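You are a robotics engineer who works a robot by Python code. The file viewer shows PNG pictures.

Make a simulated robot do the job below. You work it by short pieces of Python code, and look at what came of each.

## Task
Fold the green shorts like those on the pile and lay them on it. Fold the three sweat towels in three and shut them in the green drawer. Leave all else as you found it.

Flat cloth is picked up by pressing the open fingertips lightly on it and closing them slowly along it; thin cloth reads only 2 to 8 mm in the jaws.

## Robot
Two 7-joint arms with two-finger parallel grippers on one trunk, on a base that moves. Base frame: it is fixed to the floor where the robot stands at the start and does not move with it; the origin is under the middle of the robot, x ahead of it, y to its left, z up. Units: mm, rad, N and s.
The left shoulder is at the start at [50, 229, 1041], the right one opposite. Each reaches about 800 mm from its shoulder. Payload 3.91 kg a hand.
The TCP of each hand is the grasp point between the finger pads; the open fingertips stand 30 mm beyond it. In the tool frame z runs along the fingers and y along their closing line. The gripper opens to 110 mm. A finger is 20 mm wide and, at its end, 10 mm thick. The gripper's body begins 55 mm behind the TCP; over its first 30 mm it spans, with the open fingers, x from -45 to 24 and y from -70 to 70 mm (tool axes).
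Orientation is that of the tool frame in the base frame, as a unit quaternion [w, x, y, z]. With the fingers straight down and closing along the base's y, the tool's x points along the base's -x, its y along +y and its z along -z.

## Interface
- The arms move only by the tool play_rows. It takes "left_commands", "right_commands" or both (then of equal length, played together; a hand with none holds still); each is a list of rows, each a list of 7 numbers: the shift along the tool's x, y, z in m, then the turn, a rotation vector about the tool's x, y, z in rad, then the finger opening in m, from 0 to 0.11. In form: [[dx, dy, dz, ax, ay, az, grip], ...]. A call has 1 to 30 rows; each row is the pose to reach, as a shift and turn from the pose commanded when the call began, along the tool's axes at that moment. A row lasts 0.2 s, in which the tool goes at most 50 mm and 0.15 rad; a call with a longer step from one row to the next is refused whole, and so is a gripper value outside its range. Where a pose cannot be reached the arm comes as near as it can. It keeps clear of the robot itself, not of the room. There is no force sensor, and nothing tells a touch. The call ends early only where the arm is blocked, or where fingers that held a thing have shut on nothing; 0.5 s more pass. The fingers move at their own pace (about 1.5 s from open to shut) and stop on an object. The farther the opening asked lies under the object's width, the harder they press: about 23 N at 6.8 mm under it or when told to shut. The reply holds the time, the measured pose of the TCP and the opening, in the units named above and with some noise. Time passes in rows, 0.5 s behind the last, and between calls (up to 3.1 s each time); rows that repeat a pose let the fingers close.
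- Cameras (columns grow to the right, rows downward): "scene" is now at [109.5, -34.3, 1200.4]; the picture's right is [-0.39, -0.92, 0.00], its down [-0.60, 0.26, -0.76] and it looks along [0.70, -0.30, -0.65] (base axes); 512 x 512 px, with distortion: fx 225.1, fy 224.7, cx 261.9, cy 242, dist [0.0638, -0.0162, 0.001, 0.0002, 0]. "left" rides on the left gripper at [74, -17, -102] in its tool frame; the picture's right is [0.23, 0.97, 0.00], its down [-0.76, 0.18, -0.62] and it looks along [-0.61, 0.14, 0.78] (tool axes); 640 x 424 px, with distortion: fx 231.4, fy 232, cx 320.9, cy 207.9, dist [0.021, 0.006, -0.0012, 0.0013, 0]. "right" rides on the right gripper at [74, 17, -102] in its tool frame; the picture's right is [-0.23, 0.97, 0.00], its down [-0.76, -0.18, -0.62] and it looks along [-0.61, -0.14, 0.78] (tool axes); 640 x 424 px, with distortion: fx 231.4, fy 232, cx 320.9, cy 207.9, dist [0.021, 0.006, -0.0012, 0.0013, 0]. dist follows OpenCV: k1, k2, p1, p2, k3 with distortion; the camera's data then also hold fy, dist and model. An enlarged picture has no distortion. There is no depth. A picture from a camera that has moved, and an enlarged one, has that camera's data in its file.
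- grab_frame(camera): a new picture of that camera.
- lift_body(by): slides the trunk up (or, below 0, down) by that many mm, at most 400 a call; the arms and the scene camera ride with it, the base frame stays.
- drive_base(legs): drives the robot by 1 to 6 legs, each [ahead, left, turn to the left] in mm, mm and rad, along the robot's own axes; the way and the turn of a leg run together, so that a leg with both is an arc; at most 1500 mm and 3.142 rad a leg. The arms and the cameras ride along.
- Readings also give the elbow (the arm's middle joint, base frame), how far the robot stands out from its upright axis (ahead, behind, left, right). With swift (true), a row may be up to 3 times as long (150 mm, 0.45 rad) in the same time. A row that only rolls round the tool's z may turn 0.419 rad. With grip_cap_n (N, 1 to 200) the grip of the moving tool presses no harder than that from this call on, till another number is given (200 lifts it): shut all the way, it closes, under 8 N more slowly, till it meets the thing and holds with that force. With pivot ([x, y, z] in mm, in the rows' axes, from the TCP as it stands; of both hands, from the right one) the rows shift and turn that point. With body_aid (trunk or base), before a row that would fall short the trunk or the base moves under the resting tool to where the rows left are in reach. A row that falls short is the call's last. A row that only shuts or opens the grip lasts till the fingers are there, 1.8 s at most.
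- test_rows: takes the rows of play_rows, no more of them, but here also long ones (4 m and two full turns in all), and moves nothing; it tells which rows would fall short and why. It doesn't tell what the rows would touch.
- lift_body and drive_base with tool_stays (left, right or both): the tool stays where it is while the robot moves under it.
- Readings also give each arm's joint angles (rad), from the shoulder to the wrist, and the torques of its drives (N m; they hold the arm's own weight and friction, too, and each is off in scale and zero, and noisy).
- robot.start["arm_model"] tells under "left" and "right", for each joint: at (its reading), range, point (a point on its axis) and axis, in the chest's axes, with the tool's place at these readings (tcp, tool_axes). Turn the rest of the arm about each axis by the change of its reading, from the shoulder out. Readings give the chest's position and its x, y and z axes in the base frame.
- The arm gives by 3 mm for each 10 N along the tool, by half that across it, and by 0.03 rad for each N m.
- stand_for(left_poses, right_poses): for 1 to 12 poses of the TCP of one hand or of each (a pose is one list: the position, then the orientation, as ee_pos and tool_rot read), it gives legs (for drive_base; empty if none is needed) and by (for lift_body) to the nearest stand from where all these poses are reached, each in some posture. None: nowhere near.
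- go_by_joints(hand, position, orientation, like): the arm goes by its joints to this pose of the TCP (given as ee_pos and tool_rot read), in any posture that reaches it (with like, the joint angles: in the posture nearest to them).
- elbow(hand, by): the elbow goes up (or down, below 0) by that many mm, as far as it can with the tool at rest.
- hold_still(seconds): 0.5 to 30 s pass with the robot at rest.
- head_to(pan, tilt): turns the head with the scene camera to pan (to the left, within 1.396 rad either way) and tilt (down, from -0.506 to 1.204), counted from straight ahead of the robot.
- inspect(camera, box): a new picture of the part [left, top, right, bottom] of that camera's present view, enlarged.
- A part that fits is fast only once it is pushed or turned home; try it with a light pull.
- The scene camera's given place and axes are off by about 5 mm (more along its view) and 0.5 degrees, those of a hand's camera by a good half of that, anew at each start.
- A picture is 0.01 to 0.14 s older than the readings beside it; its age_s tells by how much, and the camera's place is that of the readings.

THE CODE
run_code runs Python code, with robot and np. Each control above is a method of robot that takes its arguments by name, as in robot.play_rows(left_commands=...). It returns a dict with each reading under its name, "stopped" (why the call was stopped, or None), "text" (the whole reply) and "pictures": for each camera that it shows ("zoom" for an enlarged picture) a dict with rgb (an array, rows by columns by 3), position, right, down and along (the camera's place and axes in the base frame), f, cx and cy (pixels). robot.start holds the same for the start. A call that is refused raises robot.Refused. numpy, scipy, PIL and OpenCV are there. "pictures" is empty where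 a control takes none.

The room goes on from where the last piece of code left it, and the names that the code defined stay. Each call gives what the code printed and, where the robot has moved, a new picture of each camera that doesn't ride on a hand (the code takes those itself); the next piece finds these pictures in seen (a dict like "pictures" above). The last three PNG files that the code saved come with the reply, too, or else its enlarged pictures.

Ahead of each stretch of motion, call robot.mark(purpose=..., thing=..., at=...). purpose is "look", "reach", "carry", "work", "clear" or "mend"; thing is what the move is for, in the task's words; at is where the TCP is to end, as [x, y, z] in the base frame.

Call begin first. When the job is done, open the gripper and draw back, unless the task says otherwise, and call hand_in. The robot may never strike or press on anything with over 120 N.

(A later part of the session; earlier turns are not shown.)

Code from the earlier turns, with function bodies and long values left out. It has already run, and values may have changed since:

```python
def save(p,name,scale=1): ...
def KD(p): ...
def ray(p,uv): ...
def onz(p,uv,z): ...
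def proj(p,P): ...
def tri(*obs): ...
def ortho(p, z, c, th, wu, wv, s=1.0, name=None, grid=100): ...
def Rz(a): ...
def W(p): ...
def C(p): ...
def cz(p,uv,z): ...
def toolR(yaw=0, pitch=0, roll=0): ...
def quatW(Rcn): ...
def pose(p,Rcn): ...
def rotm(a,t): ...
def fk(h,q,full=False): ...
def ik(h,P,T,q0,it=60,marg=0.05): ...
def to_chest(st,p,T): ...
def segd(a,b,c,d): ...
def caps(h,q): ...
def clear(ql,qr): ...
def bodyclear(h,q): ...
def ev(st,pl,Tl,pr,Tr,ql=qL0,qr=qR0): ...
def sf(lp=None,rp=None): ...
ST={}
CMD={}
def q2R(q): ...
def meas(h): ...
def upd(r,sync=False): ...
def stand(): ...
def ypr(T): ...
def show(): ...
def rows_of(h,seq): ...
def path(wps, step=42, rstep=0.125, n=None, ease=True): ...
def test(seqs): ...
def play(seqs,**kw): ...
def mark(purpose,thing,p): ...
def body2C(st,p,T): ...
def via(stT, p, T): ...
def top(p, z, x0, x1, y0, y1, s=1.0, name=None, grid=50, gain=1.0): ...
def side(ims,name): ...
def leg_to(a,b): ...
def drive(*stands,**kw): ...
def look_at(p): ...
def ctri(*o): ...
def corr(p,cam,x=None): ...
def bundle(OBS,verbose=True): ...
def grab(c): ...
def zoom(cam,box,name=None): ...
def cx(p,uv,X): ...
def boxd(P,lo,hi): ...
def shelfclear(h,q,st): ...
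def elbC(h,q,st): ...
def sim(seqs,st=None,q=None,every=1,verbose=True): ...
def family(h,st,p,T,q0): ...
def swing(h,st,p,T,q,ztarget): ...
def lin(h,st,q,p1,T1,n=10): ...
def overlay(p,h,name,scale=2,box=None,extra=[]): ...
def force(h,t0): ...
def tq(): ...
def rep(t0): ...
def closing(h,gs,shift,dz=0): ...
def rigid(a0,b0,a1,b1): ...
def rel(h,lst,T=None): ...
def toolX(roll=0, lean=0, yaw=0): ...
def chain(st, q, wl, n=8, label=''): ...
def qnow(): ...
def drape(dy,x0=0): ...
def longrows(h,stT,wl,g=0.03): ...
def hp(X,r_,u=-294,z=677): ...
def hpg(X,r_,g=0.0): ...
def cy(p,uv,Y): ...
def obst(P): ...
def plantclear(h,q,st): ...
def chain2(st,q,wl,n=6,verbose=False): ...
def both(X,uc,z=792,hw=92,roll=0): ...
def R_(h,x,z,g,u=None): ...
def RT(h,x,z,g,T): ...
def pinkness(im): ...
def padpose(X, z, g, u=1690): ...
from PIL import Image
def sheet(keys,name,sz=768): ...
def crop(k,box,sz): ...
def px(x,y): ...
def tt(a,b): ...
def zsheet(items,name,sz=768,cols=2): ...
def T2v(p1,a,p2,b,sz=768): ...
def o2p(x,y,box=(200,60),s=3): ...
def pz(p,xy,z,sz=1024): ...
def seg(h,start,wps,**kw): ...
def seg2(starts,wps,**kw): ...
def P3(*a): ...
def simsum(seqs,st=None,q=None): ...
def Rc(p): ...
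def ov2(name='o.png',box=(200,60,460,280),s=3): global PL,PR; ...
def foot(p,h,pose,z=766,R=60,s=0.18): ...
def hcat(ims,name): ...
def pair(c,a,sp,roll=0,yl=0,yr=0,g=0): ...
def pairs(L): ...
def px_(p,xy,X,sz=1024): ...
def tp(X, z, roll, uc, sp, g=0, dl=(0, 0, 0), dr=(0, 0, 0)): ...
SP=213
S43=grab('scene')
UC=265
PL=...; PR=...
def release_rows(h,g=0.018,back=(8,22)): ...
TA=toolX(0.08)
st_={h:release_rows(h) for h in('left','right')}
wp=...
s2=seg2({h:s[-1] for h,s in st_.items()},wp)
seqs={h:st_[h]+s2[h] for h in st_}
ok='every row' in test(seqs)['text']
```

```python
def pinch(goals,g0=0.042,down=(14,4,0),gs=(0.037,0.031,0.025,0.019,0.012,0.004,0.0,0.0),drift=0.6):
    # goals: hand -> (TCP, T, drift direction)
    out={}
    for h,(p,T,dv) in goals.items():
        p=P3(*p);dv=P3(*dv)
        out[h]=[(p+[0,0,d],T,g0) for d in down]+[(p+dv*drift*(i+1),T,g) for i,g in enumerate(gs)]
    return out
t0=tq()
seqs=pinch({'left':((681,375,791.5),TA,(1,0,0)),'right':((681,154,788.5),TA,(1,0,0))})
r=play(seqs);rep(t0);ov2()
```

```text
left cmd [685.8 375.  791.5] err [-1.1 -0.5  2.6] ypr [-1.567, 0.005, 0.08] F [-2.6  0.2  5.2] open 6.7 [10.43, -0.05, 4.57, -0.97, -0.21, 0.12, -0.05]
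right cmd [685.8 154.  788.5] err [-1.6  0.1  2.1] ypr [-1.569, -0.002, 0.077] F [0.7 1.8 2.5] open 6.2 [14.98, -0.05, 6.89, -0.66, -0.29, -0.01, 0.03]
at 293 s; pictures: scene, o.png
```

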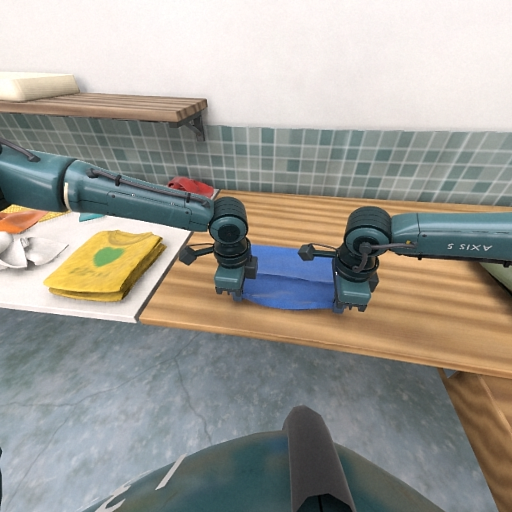

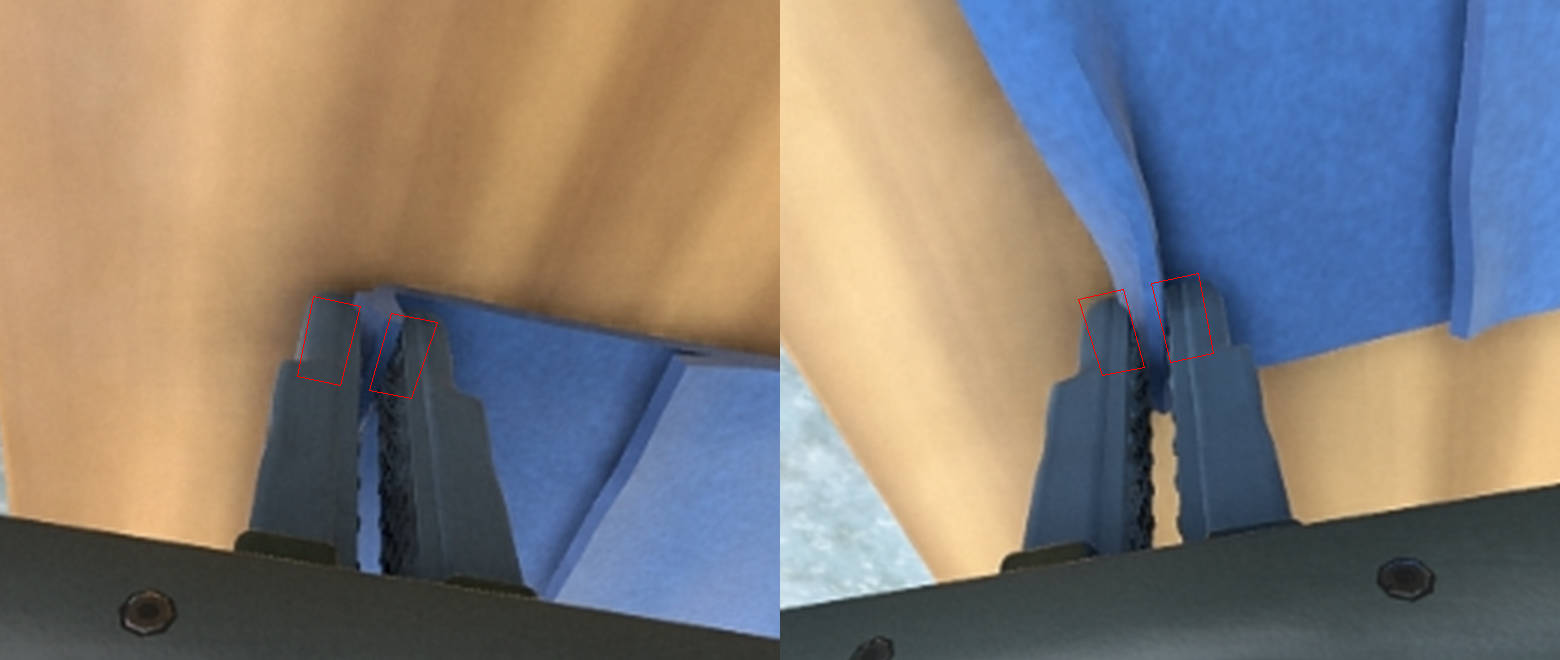

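```python
print('inner end L',cz(PL,o2p(672,350),764),cz(PL,o2p(686,362),768),'R',cz(PR,o2p(1452-780,323),764),cz(PR,o2p(1470-780,338),768))
S46=grab('scene')
hcat([top(S46,770,620,920,80,440,s=0.6),top(PL,768,660,920,280,440,s=0.4),top(PR,768,660,920,100,300,s=0.4)],'a.png')
```

```text
inner end L [755.9 386.7 764. ] [757.7 386.4 768. ] R [752.4 138.9 764. ] [754.7 136.6 768. ]
at 293 s; pictures: a.png
```

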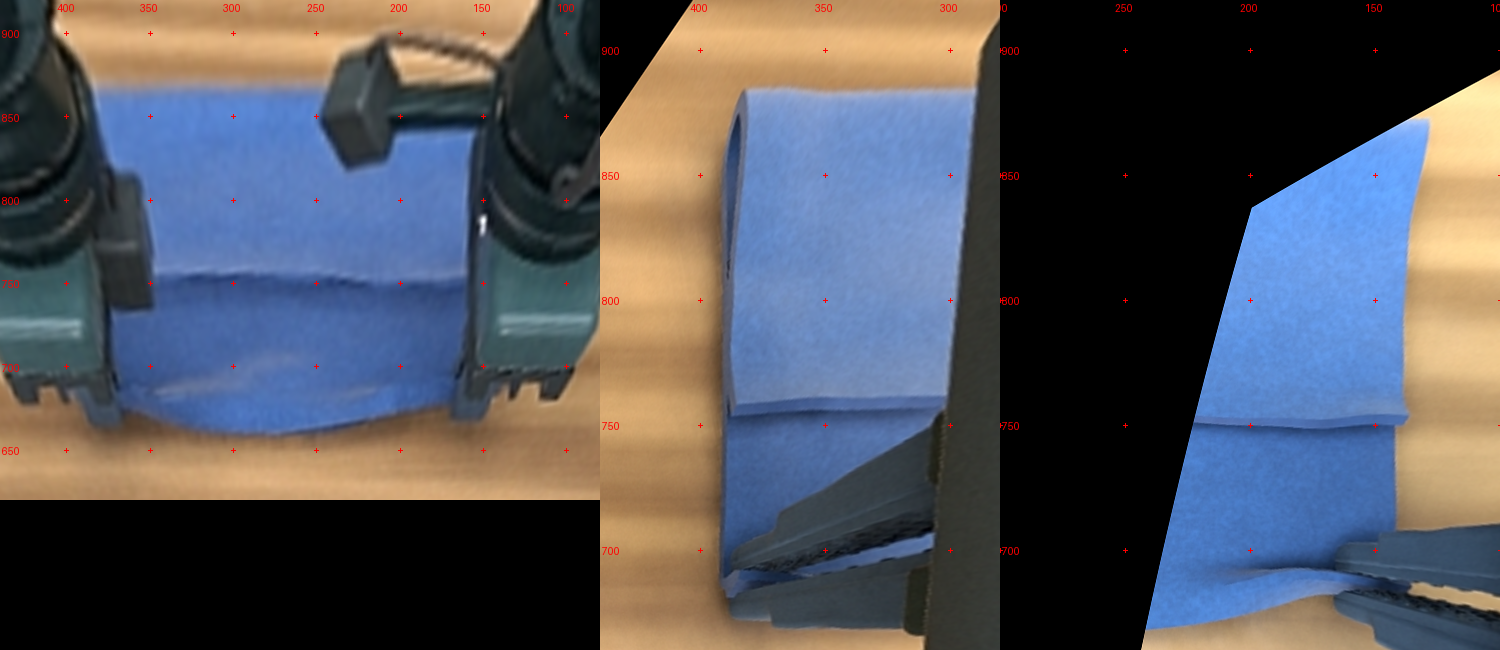

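```python
UC=264.5;SP=221
wp=pairs([tp(696,790,0.06,UC,SP),tp(720,814,0.02,UC,SP),tp(755,822,-0.05,UC,SP),tp(792,810,-0.13,UC,SP),tp(815,787,-0.2,UC,SP)])
seqs=path(wp,step=22)
print(len(seqs['left'])); ok='every row' in test(seqs)['text']; q=simsum(seqs)
if ok:
    mark('work','blue sweat towel, fold the near third over',wp['left'][-1][0])
    r=play(seqs); print(ST['left_opening'],ST['right_opening'])
    S47=grab('scene');ov2()
    hcat([top(S47,772,680,920,80,440,s=0.6),top(PL,772,700,920,280,440,s=0.35),top(PR,772,700,920,100,300,s=0.35)],'a.png')
```

```text
10
every row is in reach
{'err': 0, 'arms': 61, 'shL': 192, 'shR': 367, 'bL': 222, 'bR': 216} qL [1.66, 0.16, -1.92, 0.81, 1.98, -1.56, -1.0] qR [1.61, 0.22, -1.77, 0.88, -1.29, 1.61, -0.91] elb [ 600.8  522.7 1048.8] [ 612.7  -15.5 1035.8]
4.3 4.3
at 296 s; pictures: scene, o.png, a.png
```

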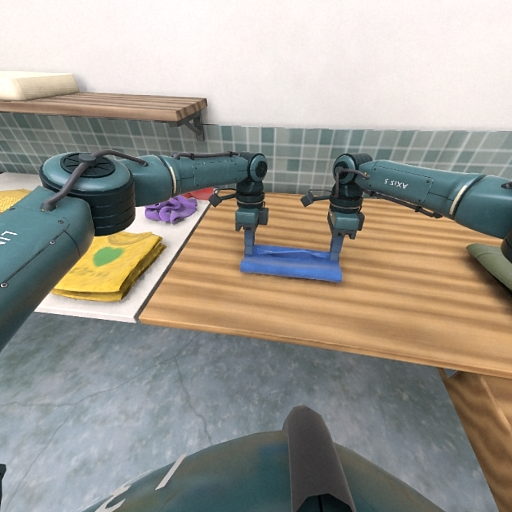

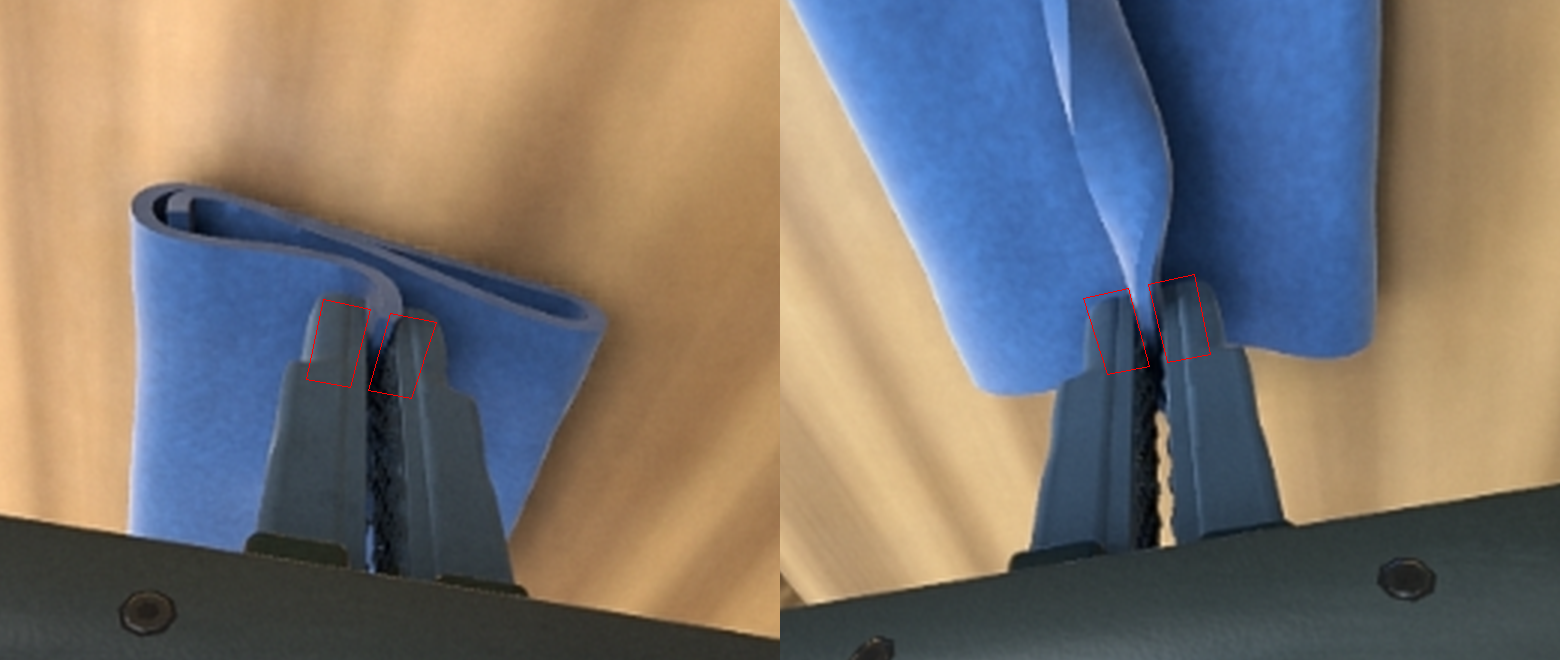

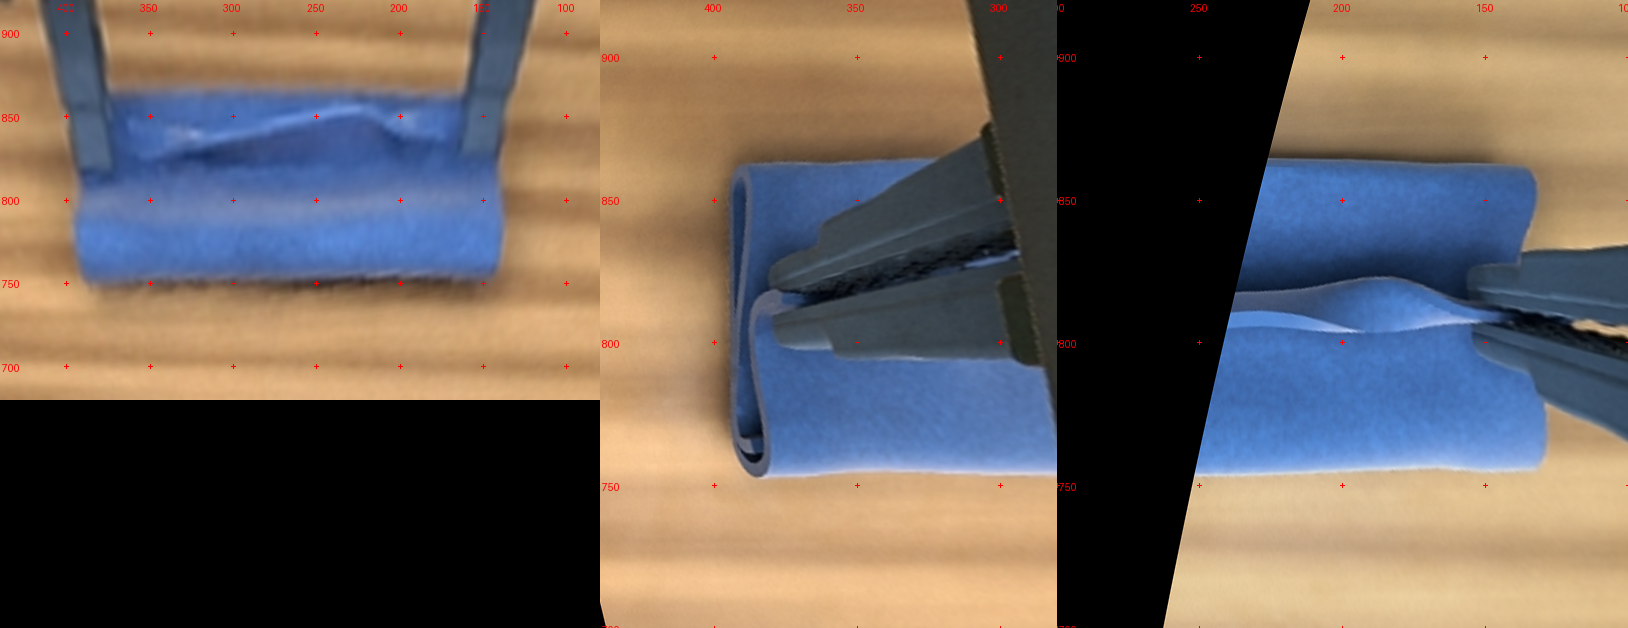

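```python
def rel2(h):
    p,T=CMD[h]
    return [(p+[3,0,0],T,0.012),(p+[9,0,0],T,0.022),(p+[16,0,1],T,0.03),(p+[25,0,4],T,0.034),(p+[32,0,16],T,0.038)]
def endpose(h,X,uin,g,tilt,zin):
    # inner pad's tip corner at (X,uin,zin); fingers lean inward by tilt
    s=1 if h=='left' else -1
    T=toolR(0,0,-s*tilt);y=T[:,1]*s;z=T[:,2]
    return (P3(X,uin,zin)+y*g*500-30*z,T,g)
st_={h:rel2(h) for h in('left','right')}
eL=endpose('left',806,389-42,0.048,0.2,800);eR=endpose('right',806,140+42,0.048,0.2,800)
wp={'left':[((830,378,865),toolR(-0.9,-0.08,-0.08),0.048),eL],'right':[((830,151,865),toolR(-0.9,-0.08,0.08),0.048),eR]}
s2=seg2({h:s[-1] for h,s in st_.items()},wp,rstep=0.135)
seqs={h:st_[h]+s2[h] for h in st_}
print(len(seqs['left']),eL[0],eR[0])
ok='every row' in test(seqs)['text']; q=simsum(seqs)
```

```text
19 [806.  376.5 824.6] [806.  152.5 824.6]
every row is in reach
{'err': 0, 'arms': 61, 'shL': 175, 'shR': 354, 'bL': 213, 'bR': 230} qL [1.8, 0.4, -2.02, 1.26, 2.05, -1.18, 0.69] qR [1.59, 0.49, -1.65, 1.31, -1.4, 1.36, -2.32] elb [ 578.1  596.7 1082.8] [ 591.7  -95.2 1029.5]
at 296 s; pictures: scene
```

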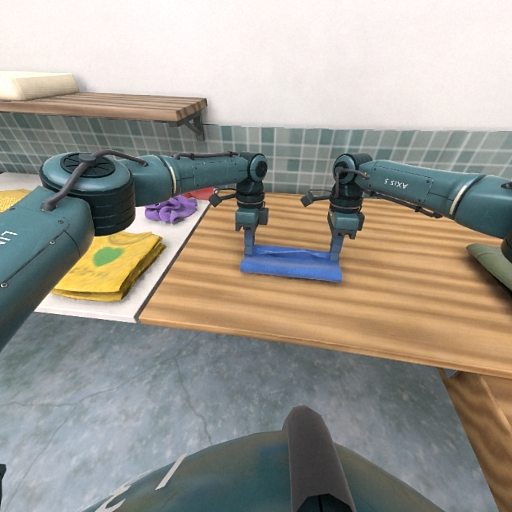

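```python
mark('reach','folded blue sweat towel, its two ends',(806,376,798))
r=play(seqs)
S48=grab('scene');ov2(box=(160,20,480,280),s=2)
gl=endpose('left',806,347,0.048,0.2,772);gr=endpose('right',806,182,0.048,0.2,772)
hcat([top(S48,772,680,920,80,440,s=0.6),foot(PL,'left',gl,770,R=75,s=0.25),foot(PR,'right',gr,770,R=75,s=0.25)],'a.png')
```

```text
at 300 s; pictures: scene, o.png, a.png
```

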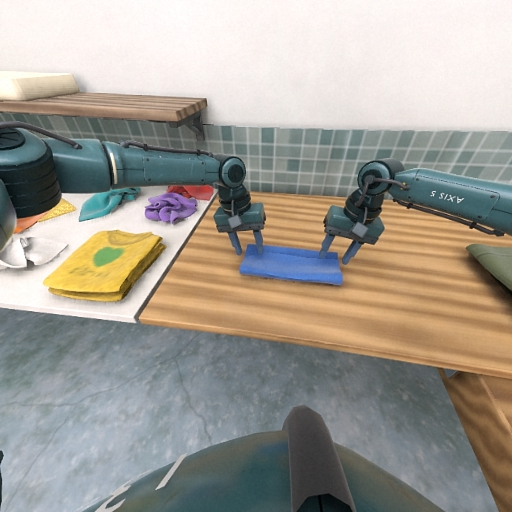

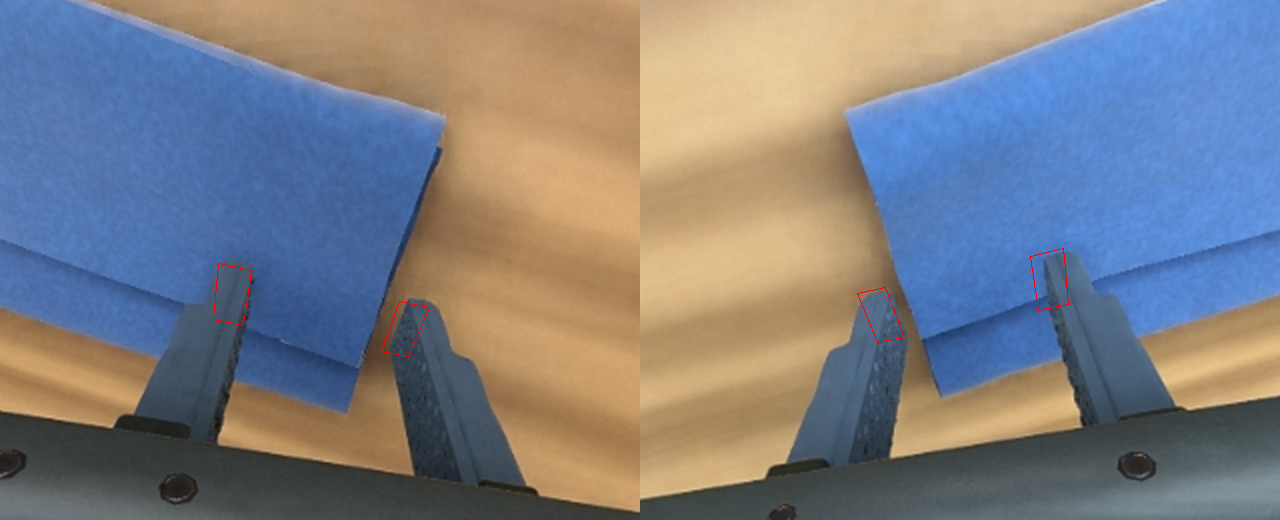

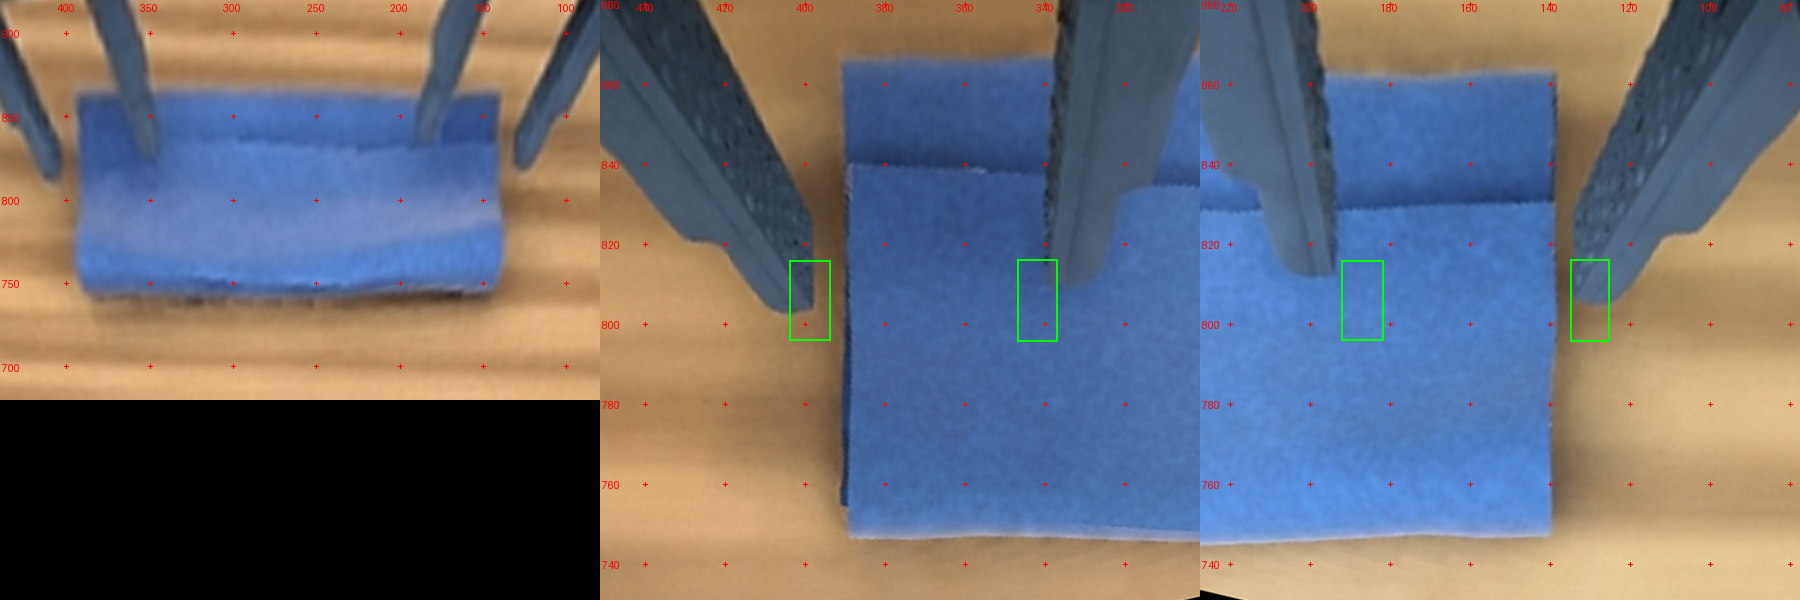

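```python
def endpinch(X,uL,uR,zL=771.5,zR=768,dX=(0,0)):
    out={}
    for h,u,z,dx in(('left',uL-41,zL,dX[0]),('right',uR+40,zR,dX[1])):
        s=[endpose(h,X+dx,u,0.048,0.2,z+d) for d in(14,4,0)]
        for g,t in[(0.042,0.22),(0.035,0.25),(0.028,0.29),(0.021,0.33),(0.014,0.35)]: s.append(endpose(h,X+dx,u,g,t,z))
        s.append((s[-1][0],s[-1][1],0.0))
        out[h]=s
    return out
t0=tq();tm=ST['time'] if 'time' in ST else None
seqs=endpinch(801,390,139)
r=play(seqs);rep(t0);ov2(box=(200,60,460,280))
Za_=zoom('scene',[215,200,385,310]); Image.fromarray(Za_['rgb']).resize((1024,1024),Image.LANCZOS).crop((0,200,1024,850)).save('a.png')
```

```text
!! time: 303.1
left_ee_pos: [877.2, 76.0, 799.1]
left_tool_rot: [-0.03, 0.169, 0.97, -0.17]
left_opening: 11.5
left_joint angles: [1.705, 0.461, -1.963, 1.286, 2.077, -1.066, 0.632]
left_joint torques: [14.65, 0.04, 5.09, -0.75, 0.05, 0.03, -0.08]
left_elbow: [747.9, 384.2, 1057.1]
right_ee_pos: [809.0, -116.3, 794.4]
right_tool_rot: [0.028, 0.17, 0.97, 0.173]
right_opening: 15.5
right_joint angles: [1.485, 0.541, -1.606, 1.335, -1.37, 1.225, -2.37]
right_joint torques: [20.41, -0.25, 8.77, 0.12, 0.24, -0.46, 0.06]
right_elbow: [514.0, -298.9, 1002.0]
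left joints allow a turn about the tool's z of: [3.665, -2.618]
right joints allow a turn about the tool's z of: [5.76, -0.524]
trunk travel left (down, up): [-246.0, 257.0]
robot x, y, heading: [318.7, 153.9, -0.311]
stands out: [600.0, 300.0, 420.0, 430.0]
chest position: [320.5, 155.6, 1026.6]
chest axes: [[0.9504, -0.3111, 0.0003], [0.3111, 0.9504, 0.0], [-0.0003, 0.0001, 1.0]]
head pan, tilt: [0.119, 0.674]
stopped in row 8 (left hand): the held thing left the tool; the commanded pose is now the measured one
left cmd [800.9 365.8 799.1] err [0. 0. 0.] ypr [-0.003, -0.001, -0.347] F [1.5 0.2 1.4] open 11.5 [14.65, 0.04, 5.09, -0.75, 0.05, 0.03, -0.08]
right cmd [801.2 161.8 794.4] err [0. 0. 0.] ypr [-0.006, -0.005, 0.352] F [ 1.7  0.5 -1.4] open 15.5 [20.41, -0.25, 8.77, 0.12, 0.24, -0.46, 0.06]
at 303 s; pictures: scene, o.png, a.png
```

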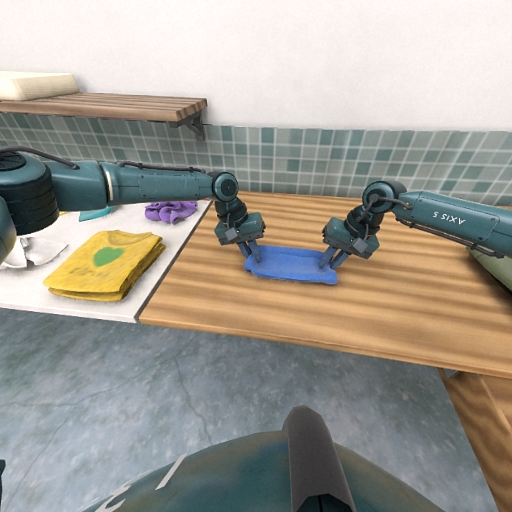

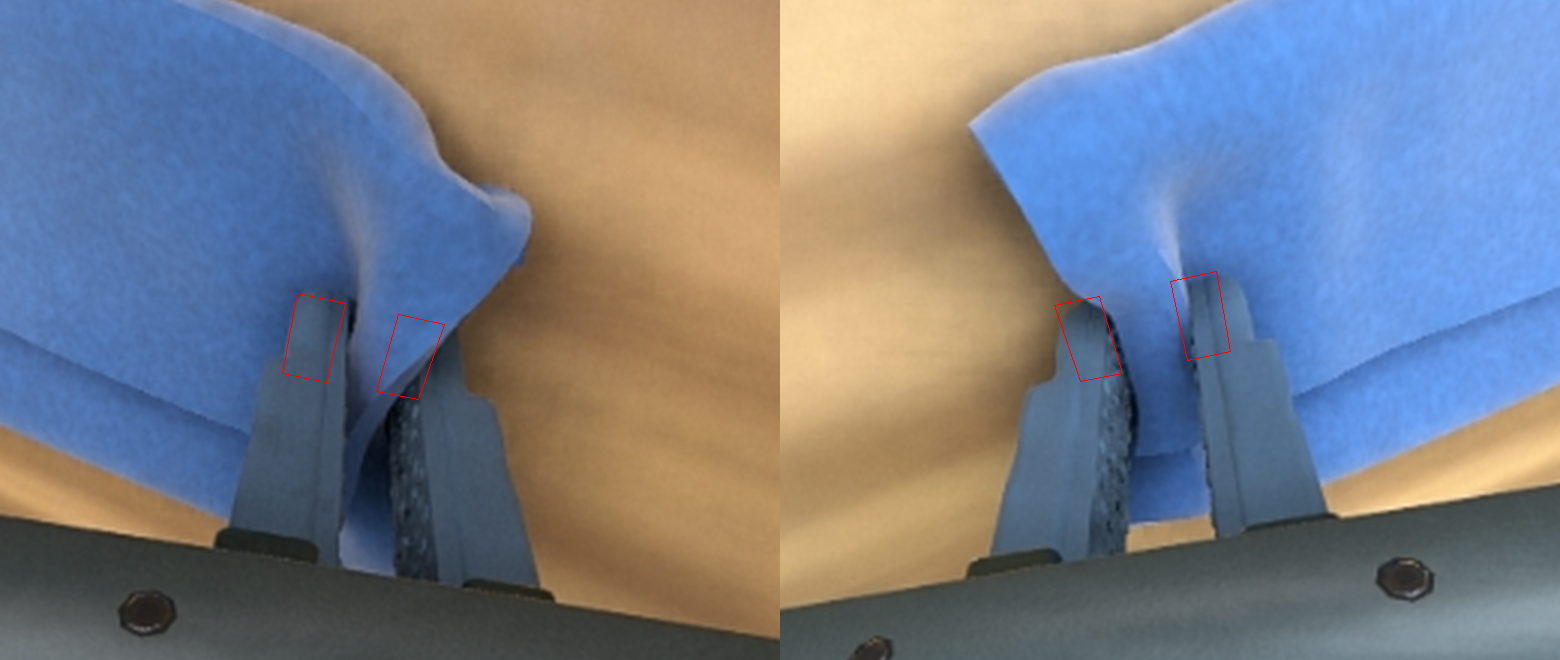

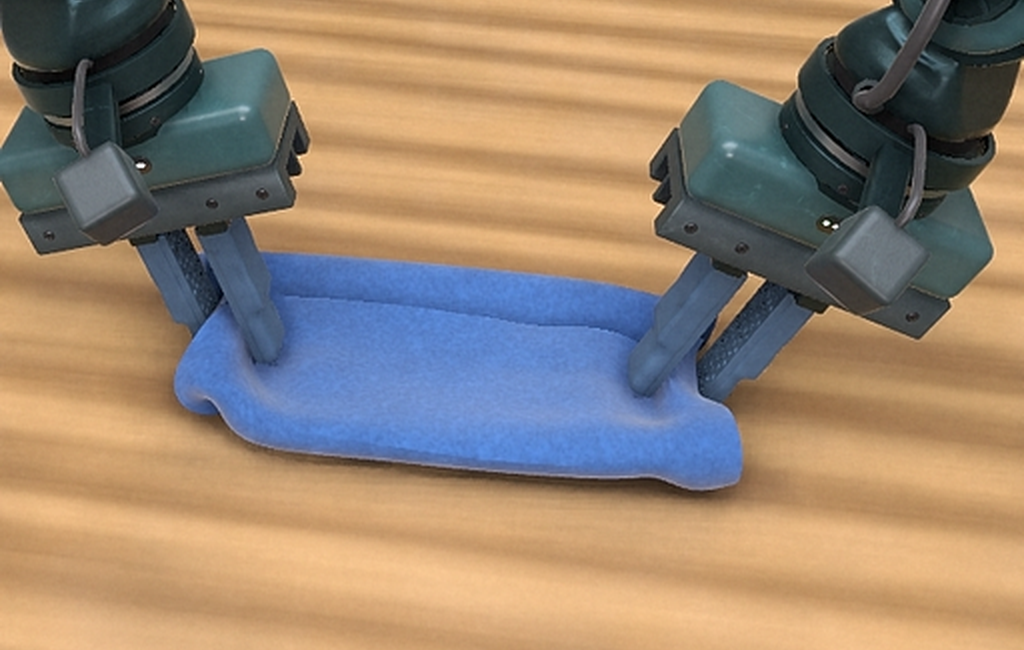

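```python
r=play({h:[(CMD[h][0],CMD[h][1],0.0)] for h in('left','right')}); print(ST['left_opening'],ST['right_opening'])
if min(ST['left_opening'],ST['right_opening'])>3:
    mark('carry','folded blue sweat towel to the green drawer',CMD['left'][0]+[-10,0,45])
    r=play({h:[(CMD[h][0]+[-d*0.25,0,d],CMD[h][1],0.0) for d in(8,22,36,45)] for h in('left','right')}); print(ST['left_opening'],ST['right_opening'])
ov2(box=(160,20,480,280),s=2)
Za_=zoom('scene',[215,190,385,310]); Image.fromarray(Za_['rgb']).resize((1024,1024),Image.LANCZOS).crop((0,200,1024,850)).save('a.png')
```

```text
11.5 12.6
10.6 12.6
at 305 s; pictures: scene, o.png, a.png
```

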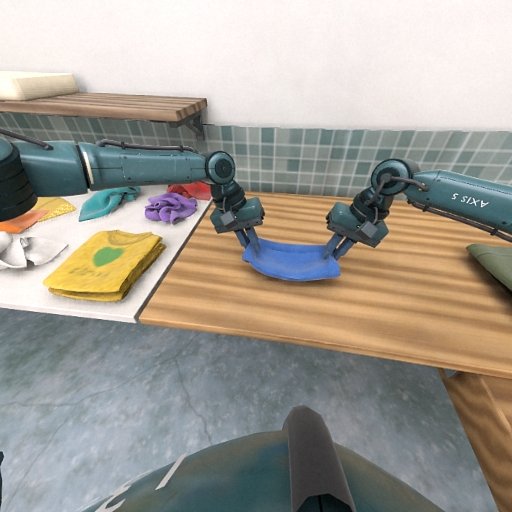

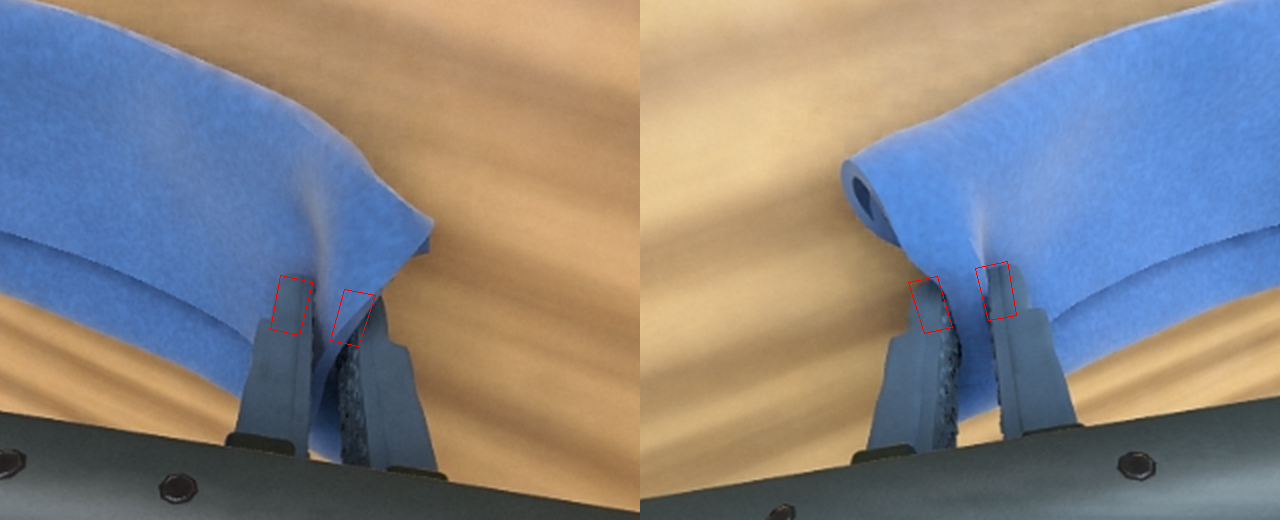

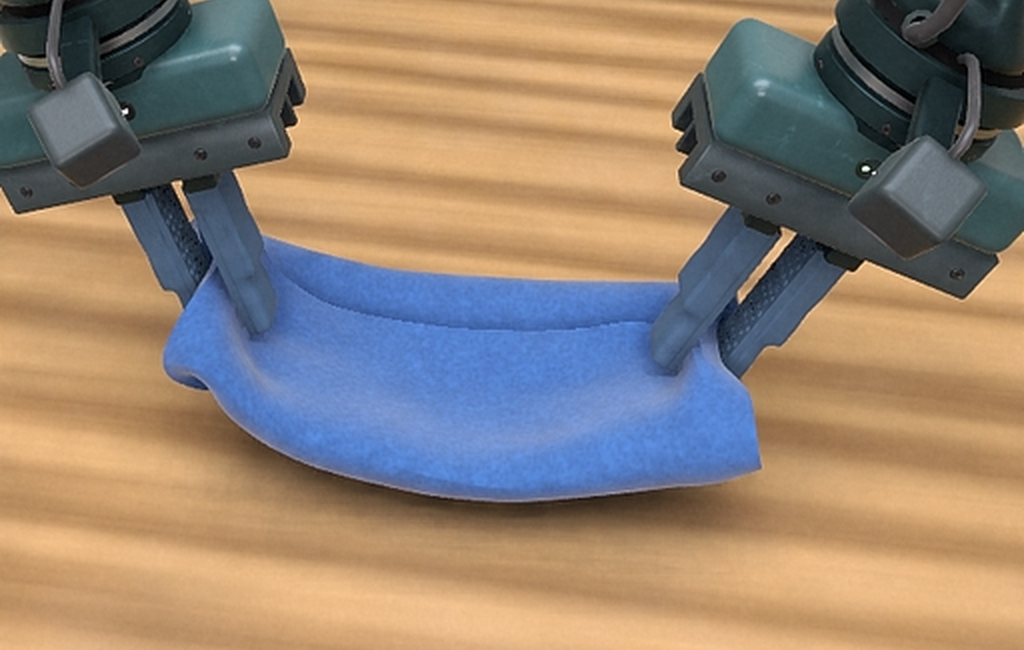

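```python
def ends(X,uc,z,sp,tilt,yaw=0,g=0):
    # tip centres at uc+-sp/2
    out=[]
    for s in(1,-1):
        T=Rz(yaw)@toolR(0,0,-s*tilt);out.append((P3(X,uc,z)+Rz(yaw)@P3(0,s*sp/2,0)-30*T[:,2],T,g))
    return tuple(out)
def tipc(h): return CMD[h][0]+30*CMD[h][1][:,2]
print(tipc('left'),tipc('right'))
st=stand();tgt=(90,-120,0.0,st[3])
def relpose(p,T,a,b):
    # pose that rides from stand a to stand b and ends as (p,T)
    R=Rz(a[2]-b[2]);return (P3(a[0],a[1],0)+R@(p-P3(b[0],b[1],0)),R@T)
fin=ends(480,-290,860,196,0.3)
pre=[relpose(f[0],f[1],st,tgt)+(0,) for f in fin]
print(pre[0][0],pre[1][0])
wp=pairs([ends(750,220,850,194,0.33),tuple(pre)])
seqs=path(wp,step=36);print(len(seqs['left']))
ok='every row' in test(seqs)['text']; q=simsum(seqs)
s3=seg2({'left':fin[0],'right':fin[1]},pairs([ends(480,-290,645,200,0.15)]))
simsum(s3,st=tgt,q=q);
```

```text
[789.6 355.6 815.9] [789.8 172.1 811.2]
[641.6 201.  888.7] [647.  -12.7 888.7]
9
every row is in reach
{'err': 0, 'arms': 80, 'shL': 203, 'shR': 433, 'bL': 143, 'bR': 258} qL [2.01, 0.21, -1.91, 1.78, 2.02, -0.97, 1.4] qR [1.66, 1.28, -1.53, 2.02, -1.27, 1.47, -2.4] elb [ 573.1  538.5 1152.3] [ 420.7 -262.  1037.4]
{'err': 0, 'arms': 51, 'shL': 647, 'shR': 1041, 'bL': 144, 'bR': 251} qL [1.68, -0.05, -2.24, 1.56, 1.73, -0.75, 1.51] qR [1.31, 1.12, -1.8, 1.91, -1.74, 1.07, -2.33] elb [ 448.5   78.2 1047. ] [ 286.6 -619.3  982.4]
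at 305 s; pictures: scene
```

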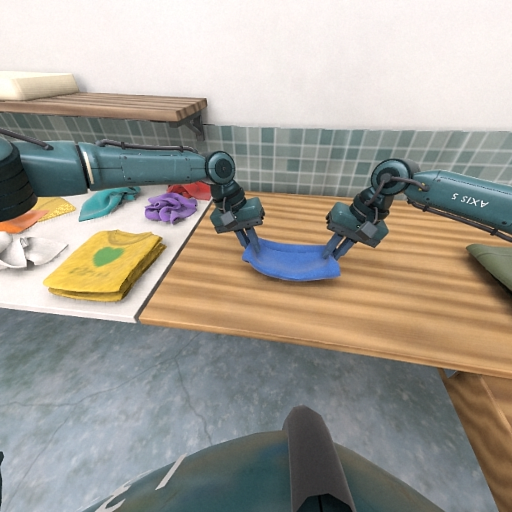

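```python
fin=ends(480,-290,860,192,0.3)
pre=[relpose(f[0],f[1],st,tgt)+(0,) for f in fin]
seqs=path(pairs([ends(750,220,850,190,0.33),tuple(pre)]),step=36)
mark('carry','folded blue sweat towel to the green drawer',(480,-190,675))
r=play(seqs);print(ST['left_opening'],ST['right_opening'])
r=drive((110,170,0.0),(90,-120,0.0))
print(stand(),tipc('left'),tipc('right'),ST['left_opening'],ST['right_opening'])
S49=grab('scene');PL=grab('left');PR=grab('right')
Image.fromarray(S49['rgb']).resize((1024,1024),Image.LANCZOS).save('s.png')
hcat([Image.fromarray(PL['rgb']),Image.fromarray(PR['rgb'])],'o.png')
hcat([top(S49,720,280,680,-560,-20,s=0.8),top(S49,632,280,780,-560,-20,s=0.8)],'a.png')
```

```text
10.7 12.5
(np.float64(84.86081586564578), np.float64(-121.7936448695783), np.float64(-0.005335708240624071), np.float64(1025.8)) [ 474.6 -197.9  858.7] [ 473.1 -389.8  859.6] 10.7 12.5
at 312 s; pictures: scene, s.png, o.png, a.png
```

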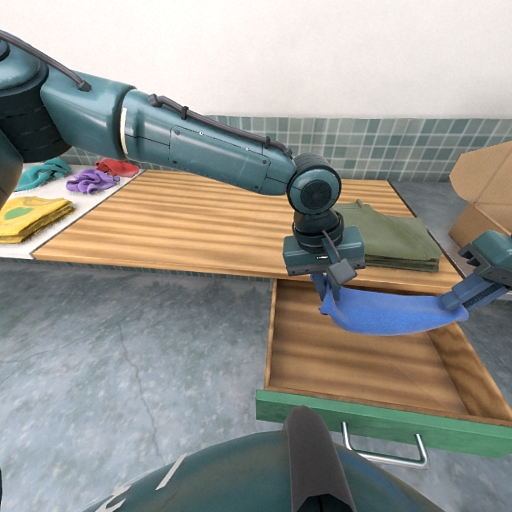

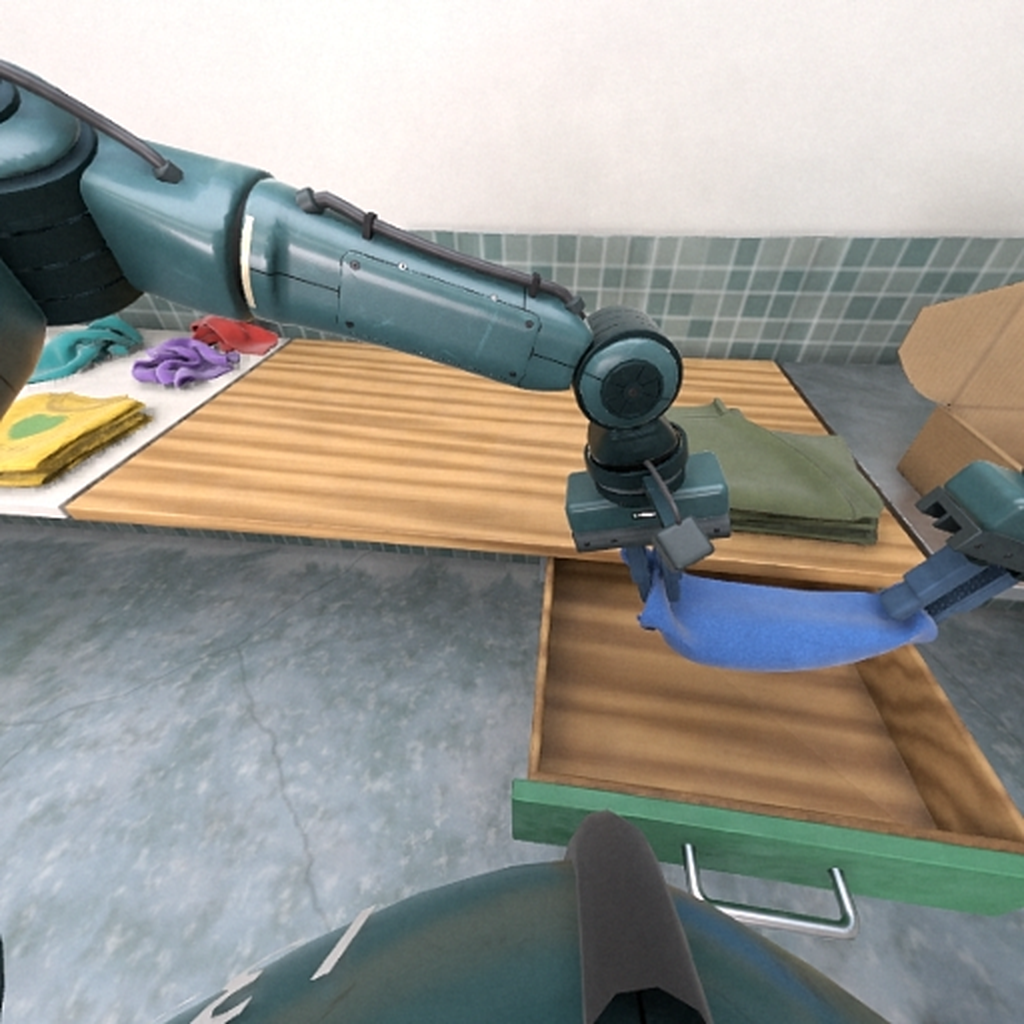

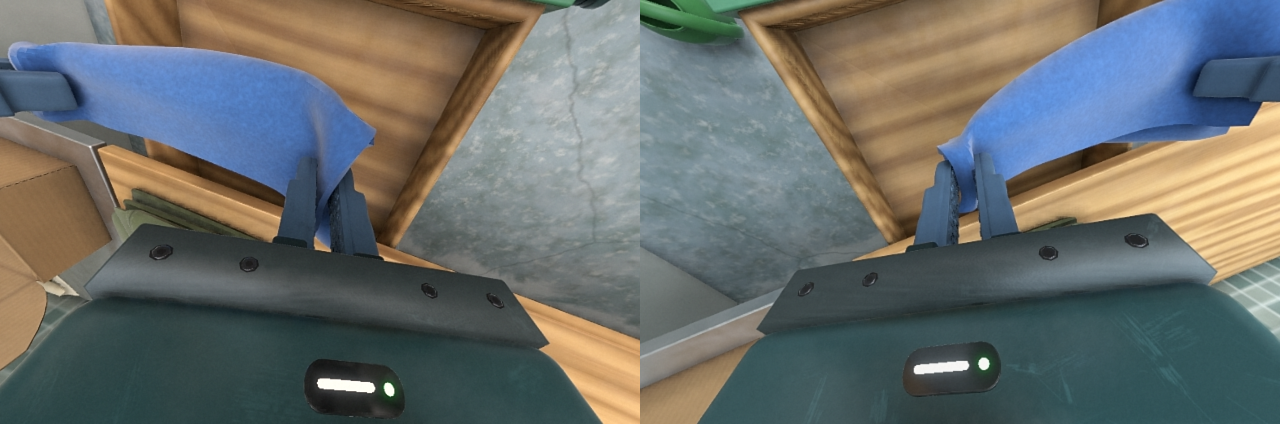

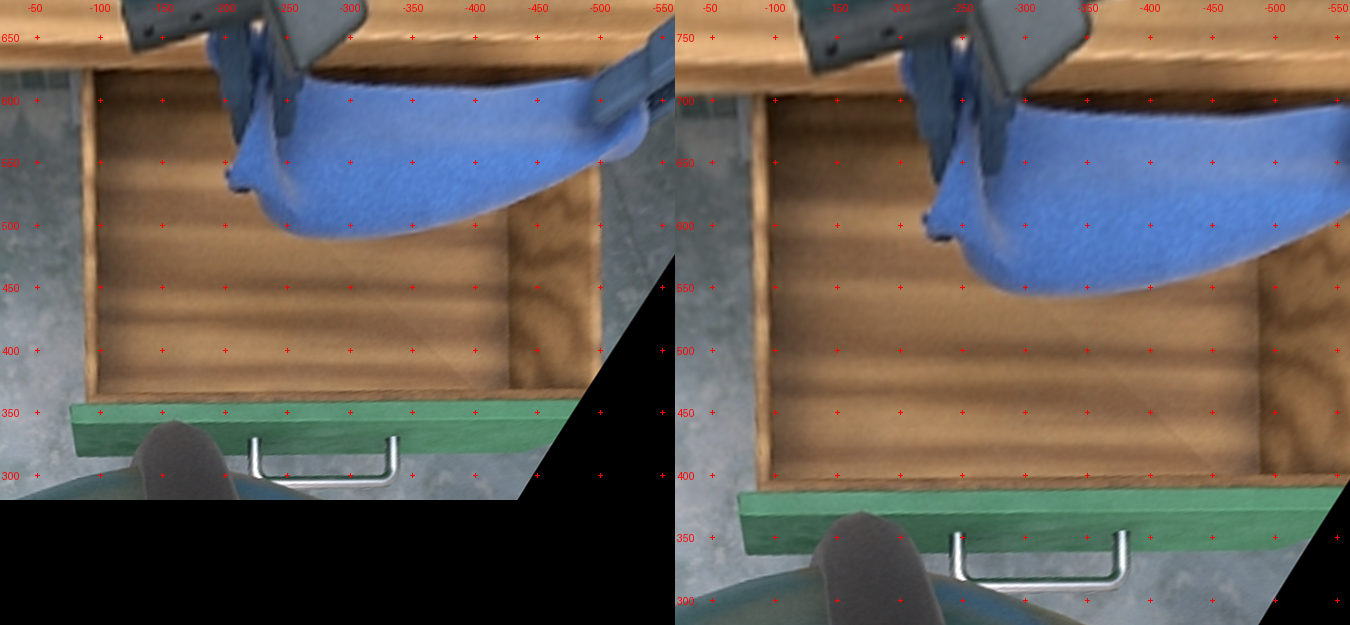

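```python
t0=tq()
seqs=path(pairs([ends(482,-293,740,192,0.22),ends(485,-293,646,192,0.12)]),step=34)
ok='every row' in test(seqs)['text']; q=simsum(seqs)
if ok:
    r=play(seqs);rep(t0);ov2(box=(120,0,520,280),s=2)
    Za_=zoom('scene',[270,250,490,440]); Image.fromarray(Za_['rgb']).resize((900,900),Image.LANCZOS).save('a.png')
```

```text
every row is in reach
{'err': 0, 'arms': 37, 'shL': 654, 'shR': 1045, 'bL': 146, 'bR': 254} qL [1.68, -0.08, -2.24, 1.5, 1.77, -0.79, 1.47] qR [1.32, 1.07, -1.79, 1.88, -1.75, 1.1, -2.31] elb [ 443.4   65.9 1045.6] [ 291.5 -614.6  979.8]
left cmd [ 485.  -193.4  675.8] err [ 0.2 -0.2  1.4] ypr [-0.003, 0.003, -0.121] F [2.8 0.5 4.3] open 9.4 [10.76, -0.46, 3.8, -0.38, -0.05, 0.08, -0.02]
right cmd [ 485.  -392.6  675.8] err [-0.2 -0.4 -0.6] ypr [0.002, -0.003, 0.121] F [  7.    4.7 -10.1] open 12.5 [12.95, 1.97, 8.42, 0.93, 0.06, 0.04, 0.03]
at 314 s; pictures: scene, o.png, a.png
```

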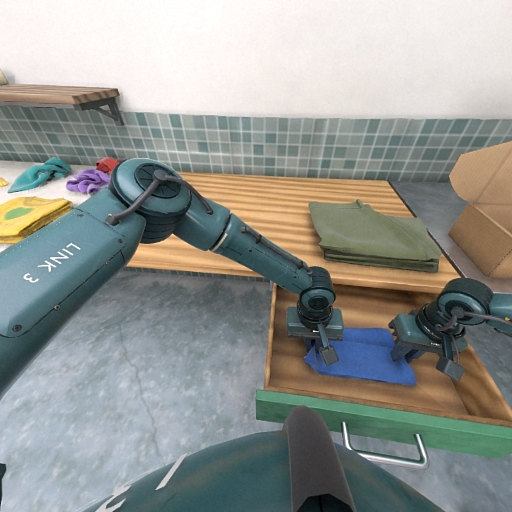

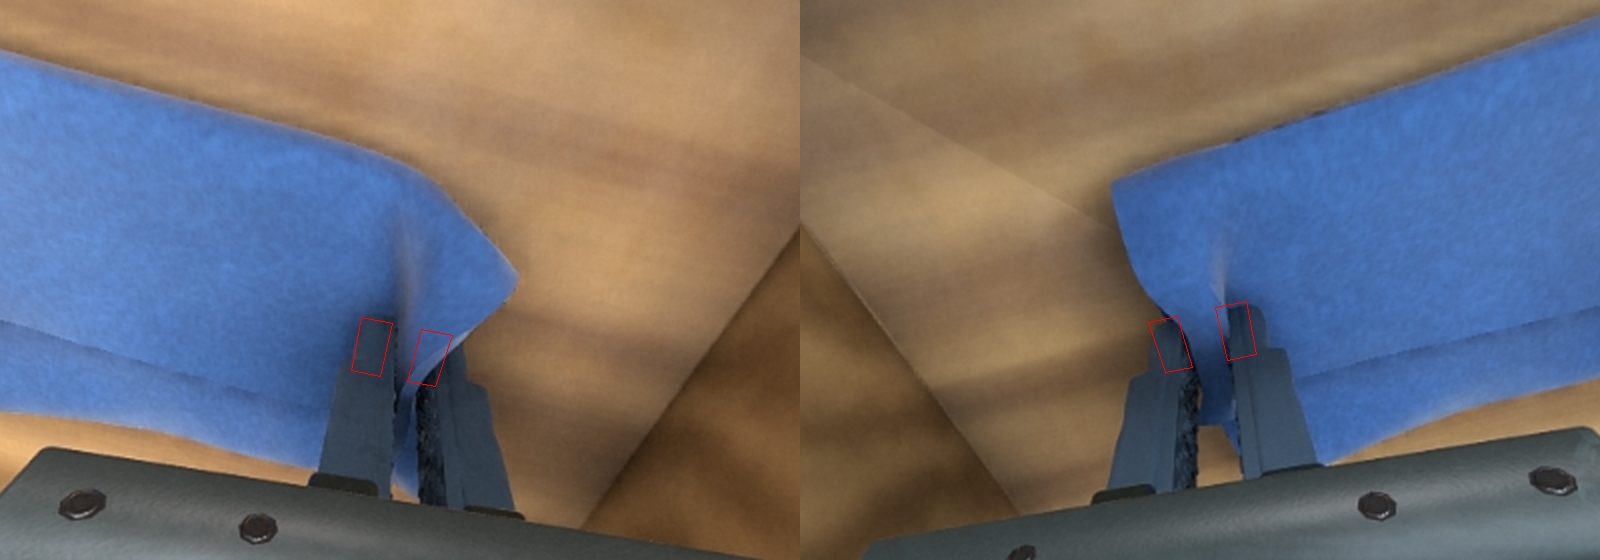

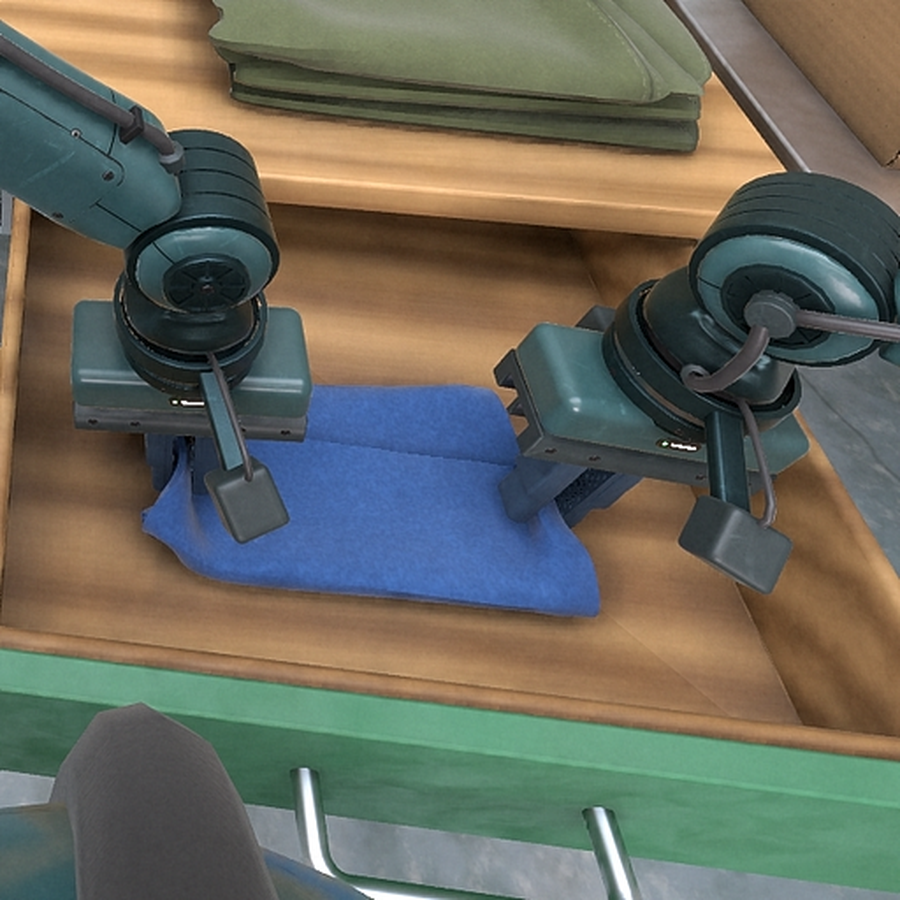

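```python
def endrelease(up=150,dX=0):
    out={}
    for h,s in(('left',1),('right',-1)):
        p,T=CMD[h]
        q_=[(p+[0,s*3,1],T,0.02),(p+[0,s*7,2],T,0.03),(p+[0,s*11,4],T,0.04),(p+[0,s*14,14],T,0.042),(p+[0,s*18,36],T,0.042)]
        out[h]=q_+seg(h,q_[-1],[(p+[dX,s*30,up],T,0.042)],n=4)
    return out
seqs=endrelease(190)
mark('clear','blue sweat towel in the drawer',seqs['left'][-1][0])
r=play(seqs)
S50=grab('scene');PL=grab('left');PR=grab('right')
Za_=zoom('scene',[280,270,460,430]); Image.fromarray(Za_['rgb']).resize((900,900),Image.LANCZOS).save('b.png')
hcat([top(Za_,642,380,620,-450,-130,s=0.5),top(PL,642,380,620,-450,-130,s=0.5),top(PR,642,380,620,-450,-130,s=0.5)],'a.png')
```

```text
at 317 s; pictures: scene, b.png, a.png
```

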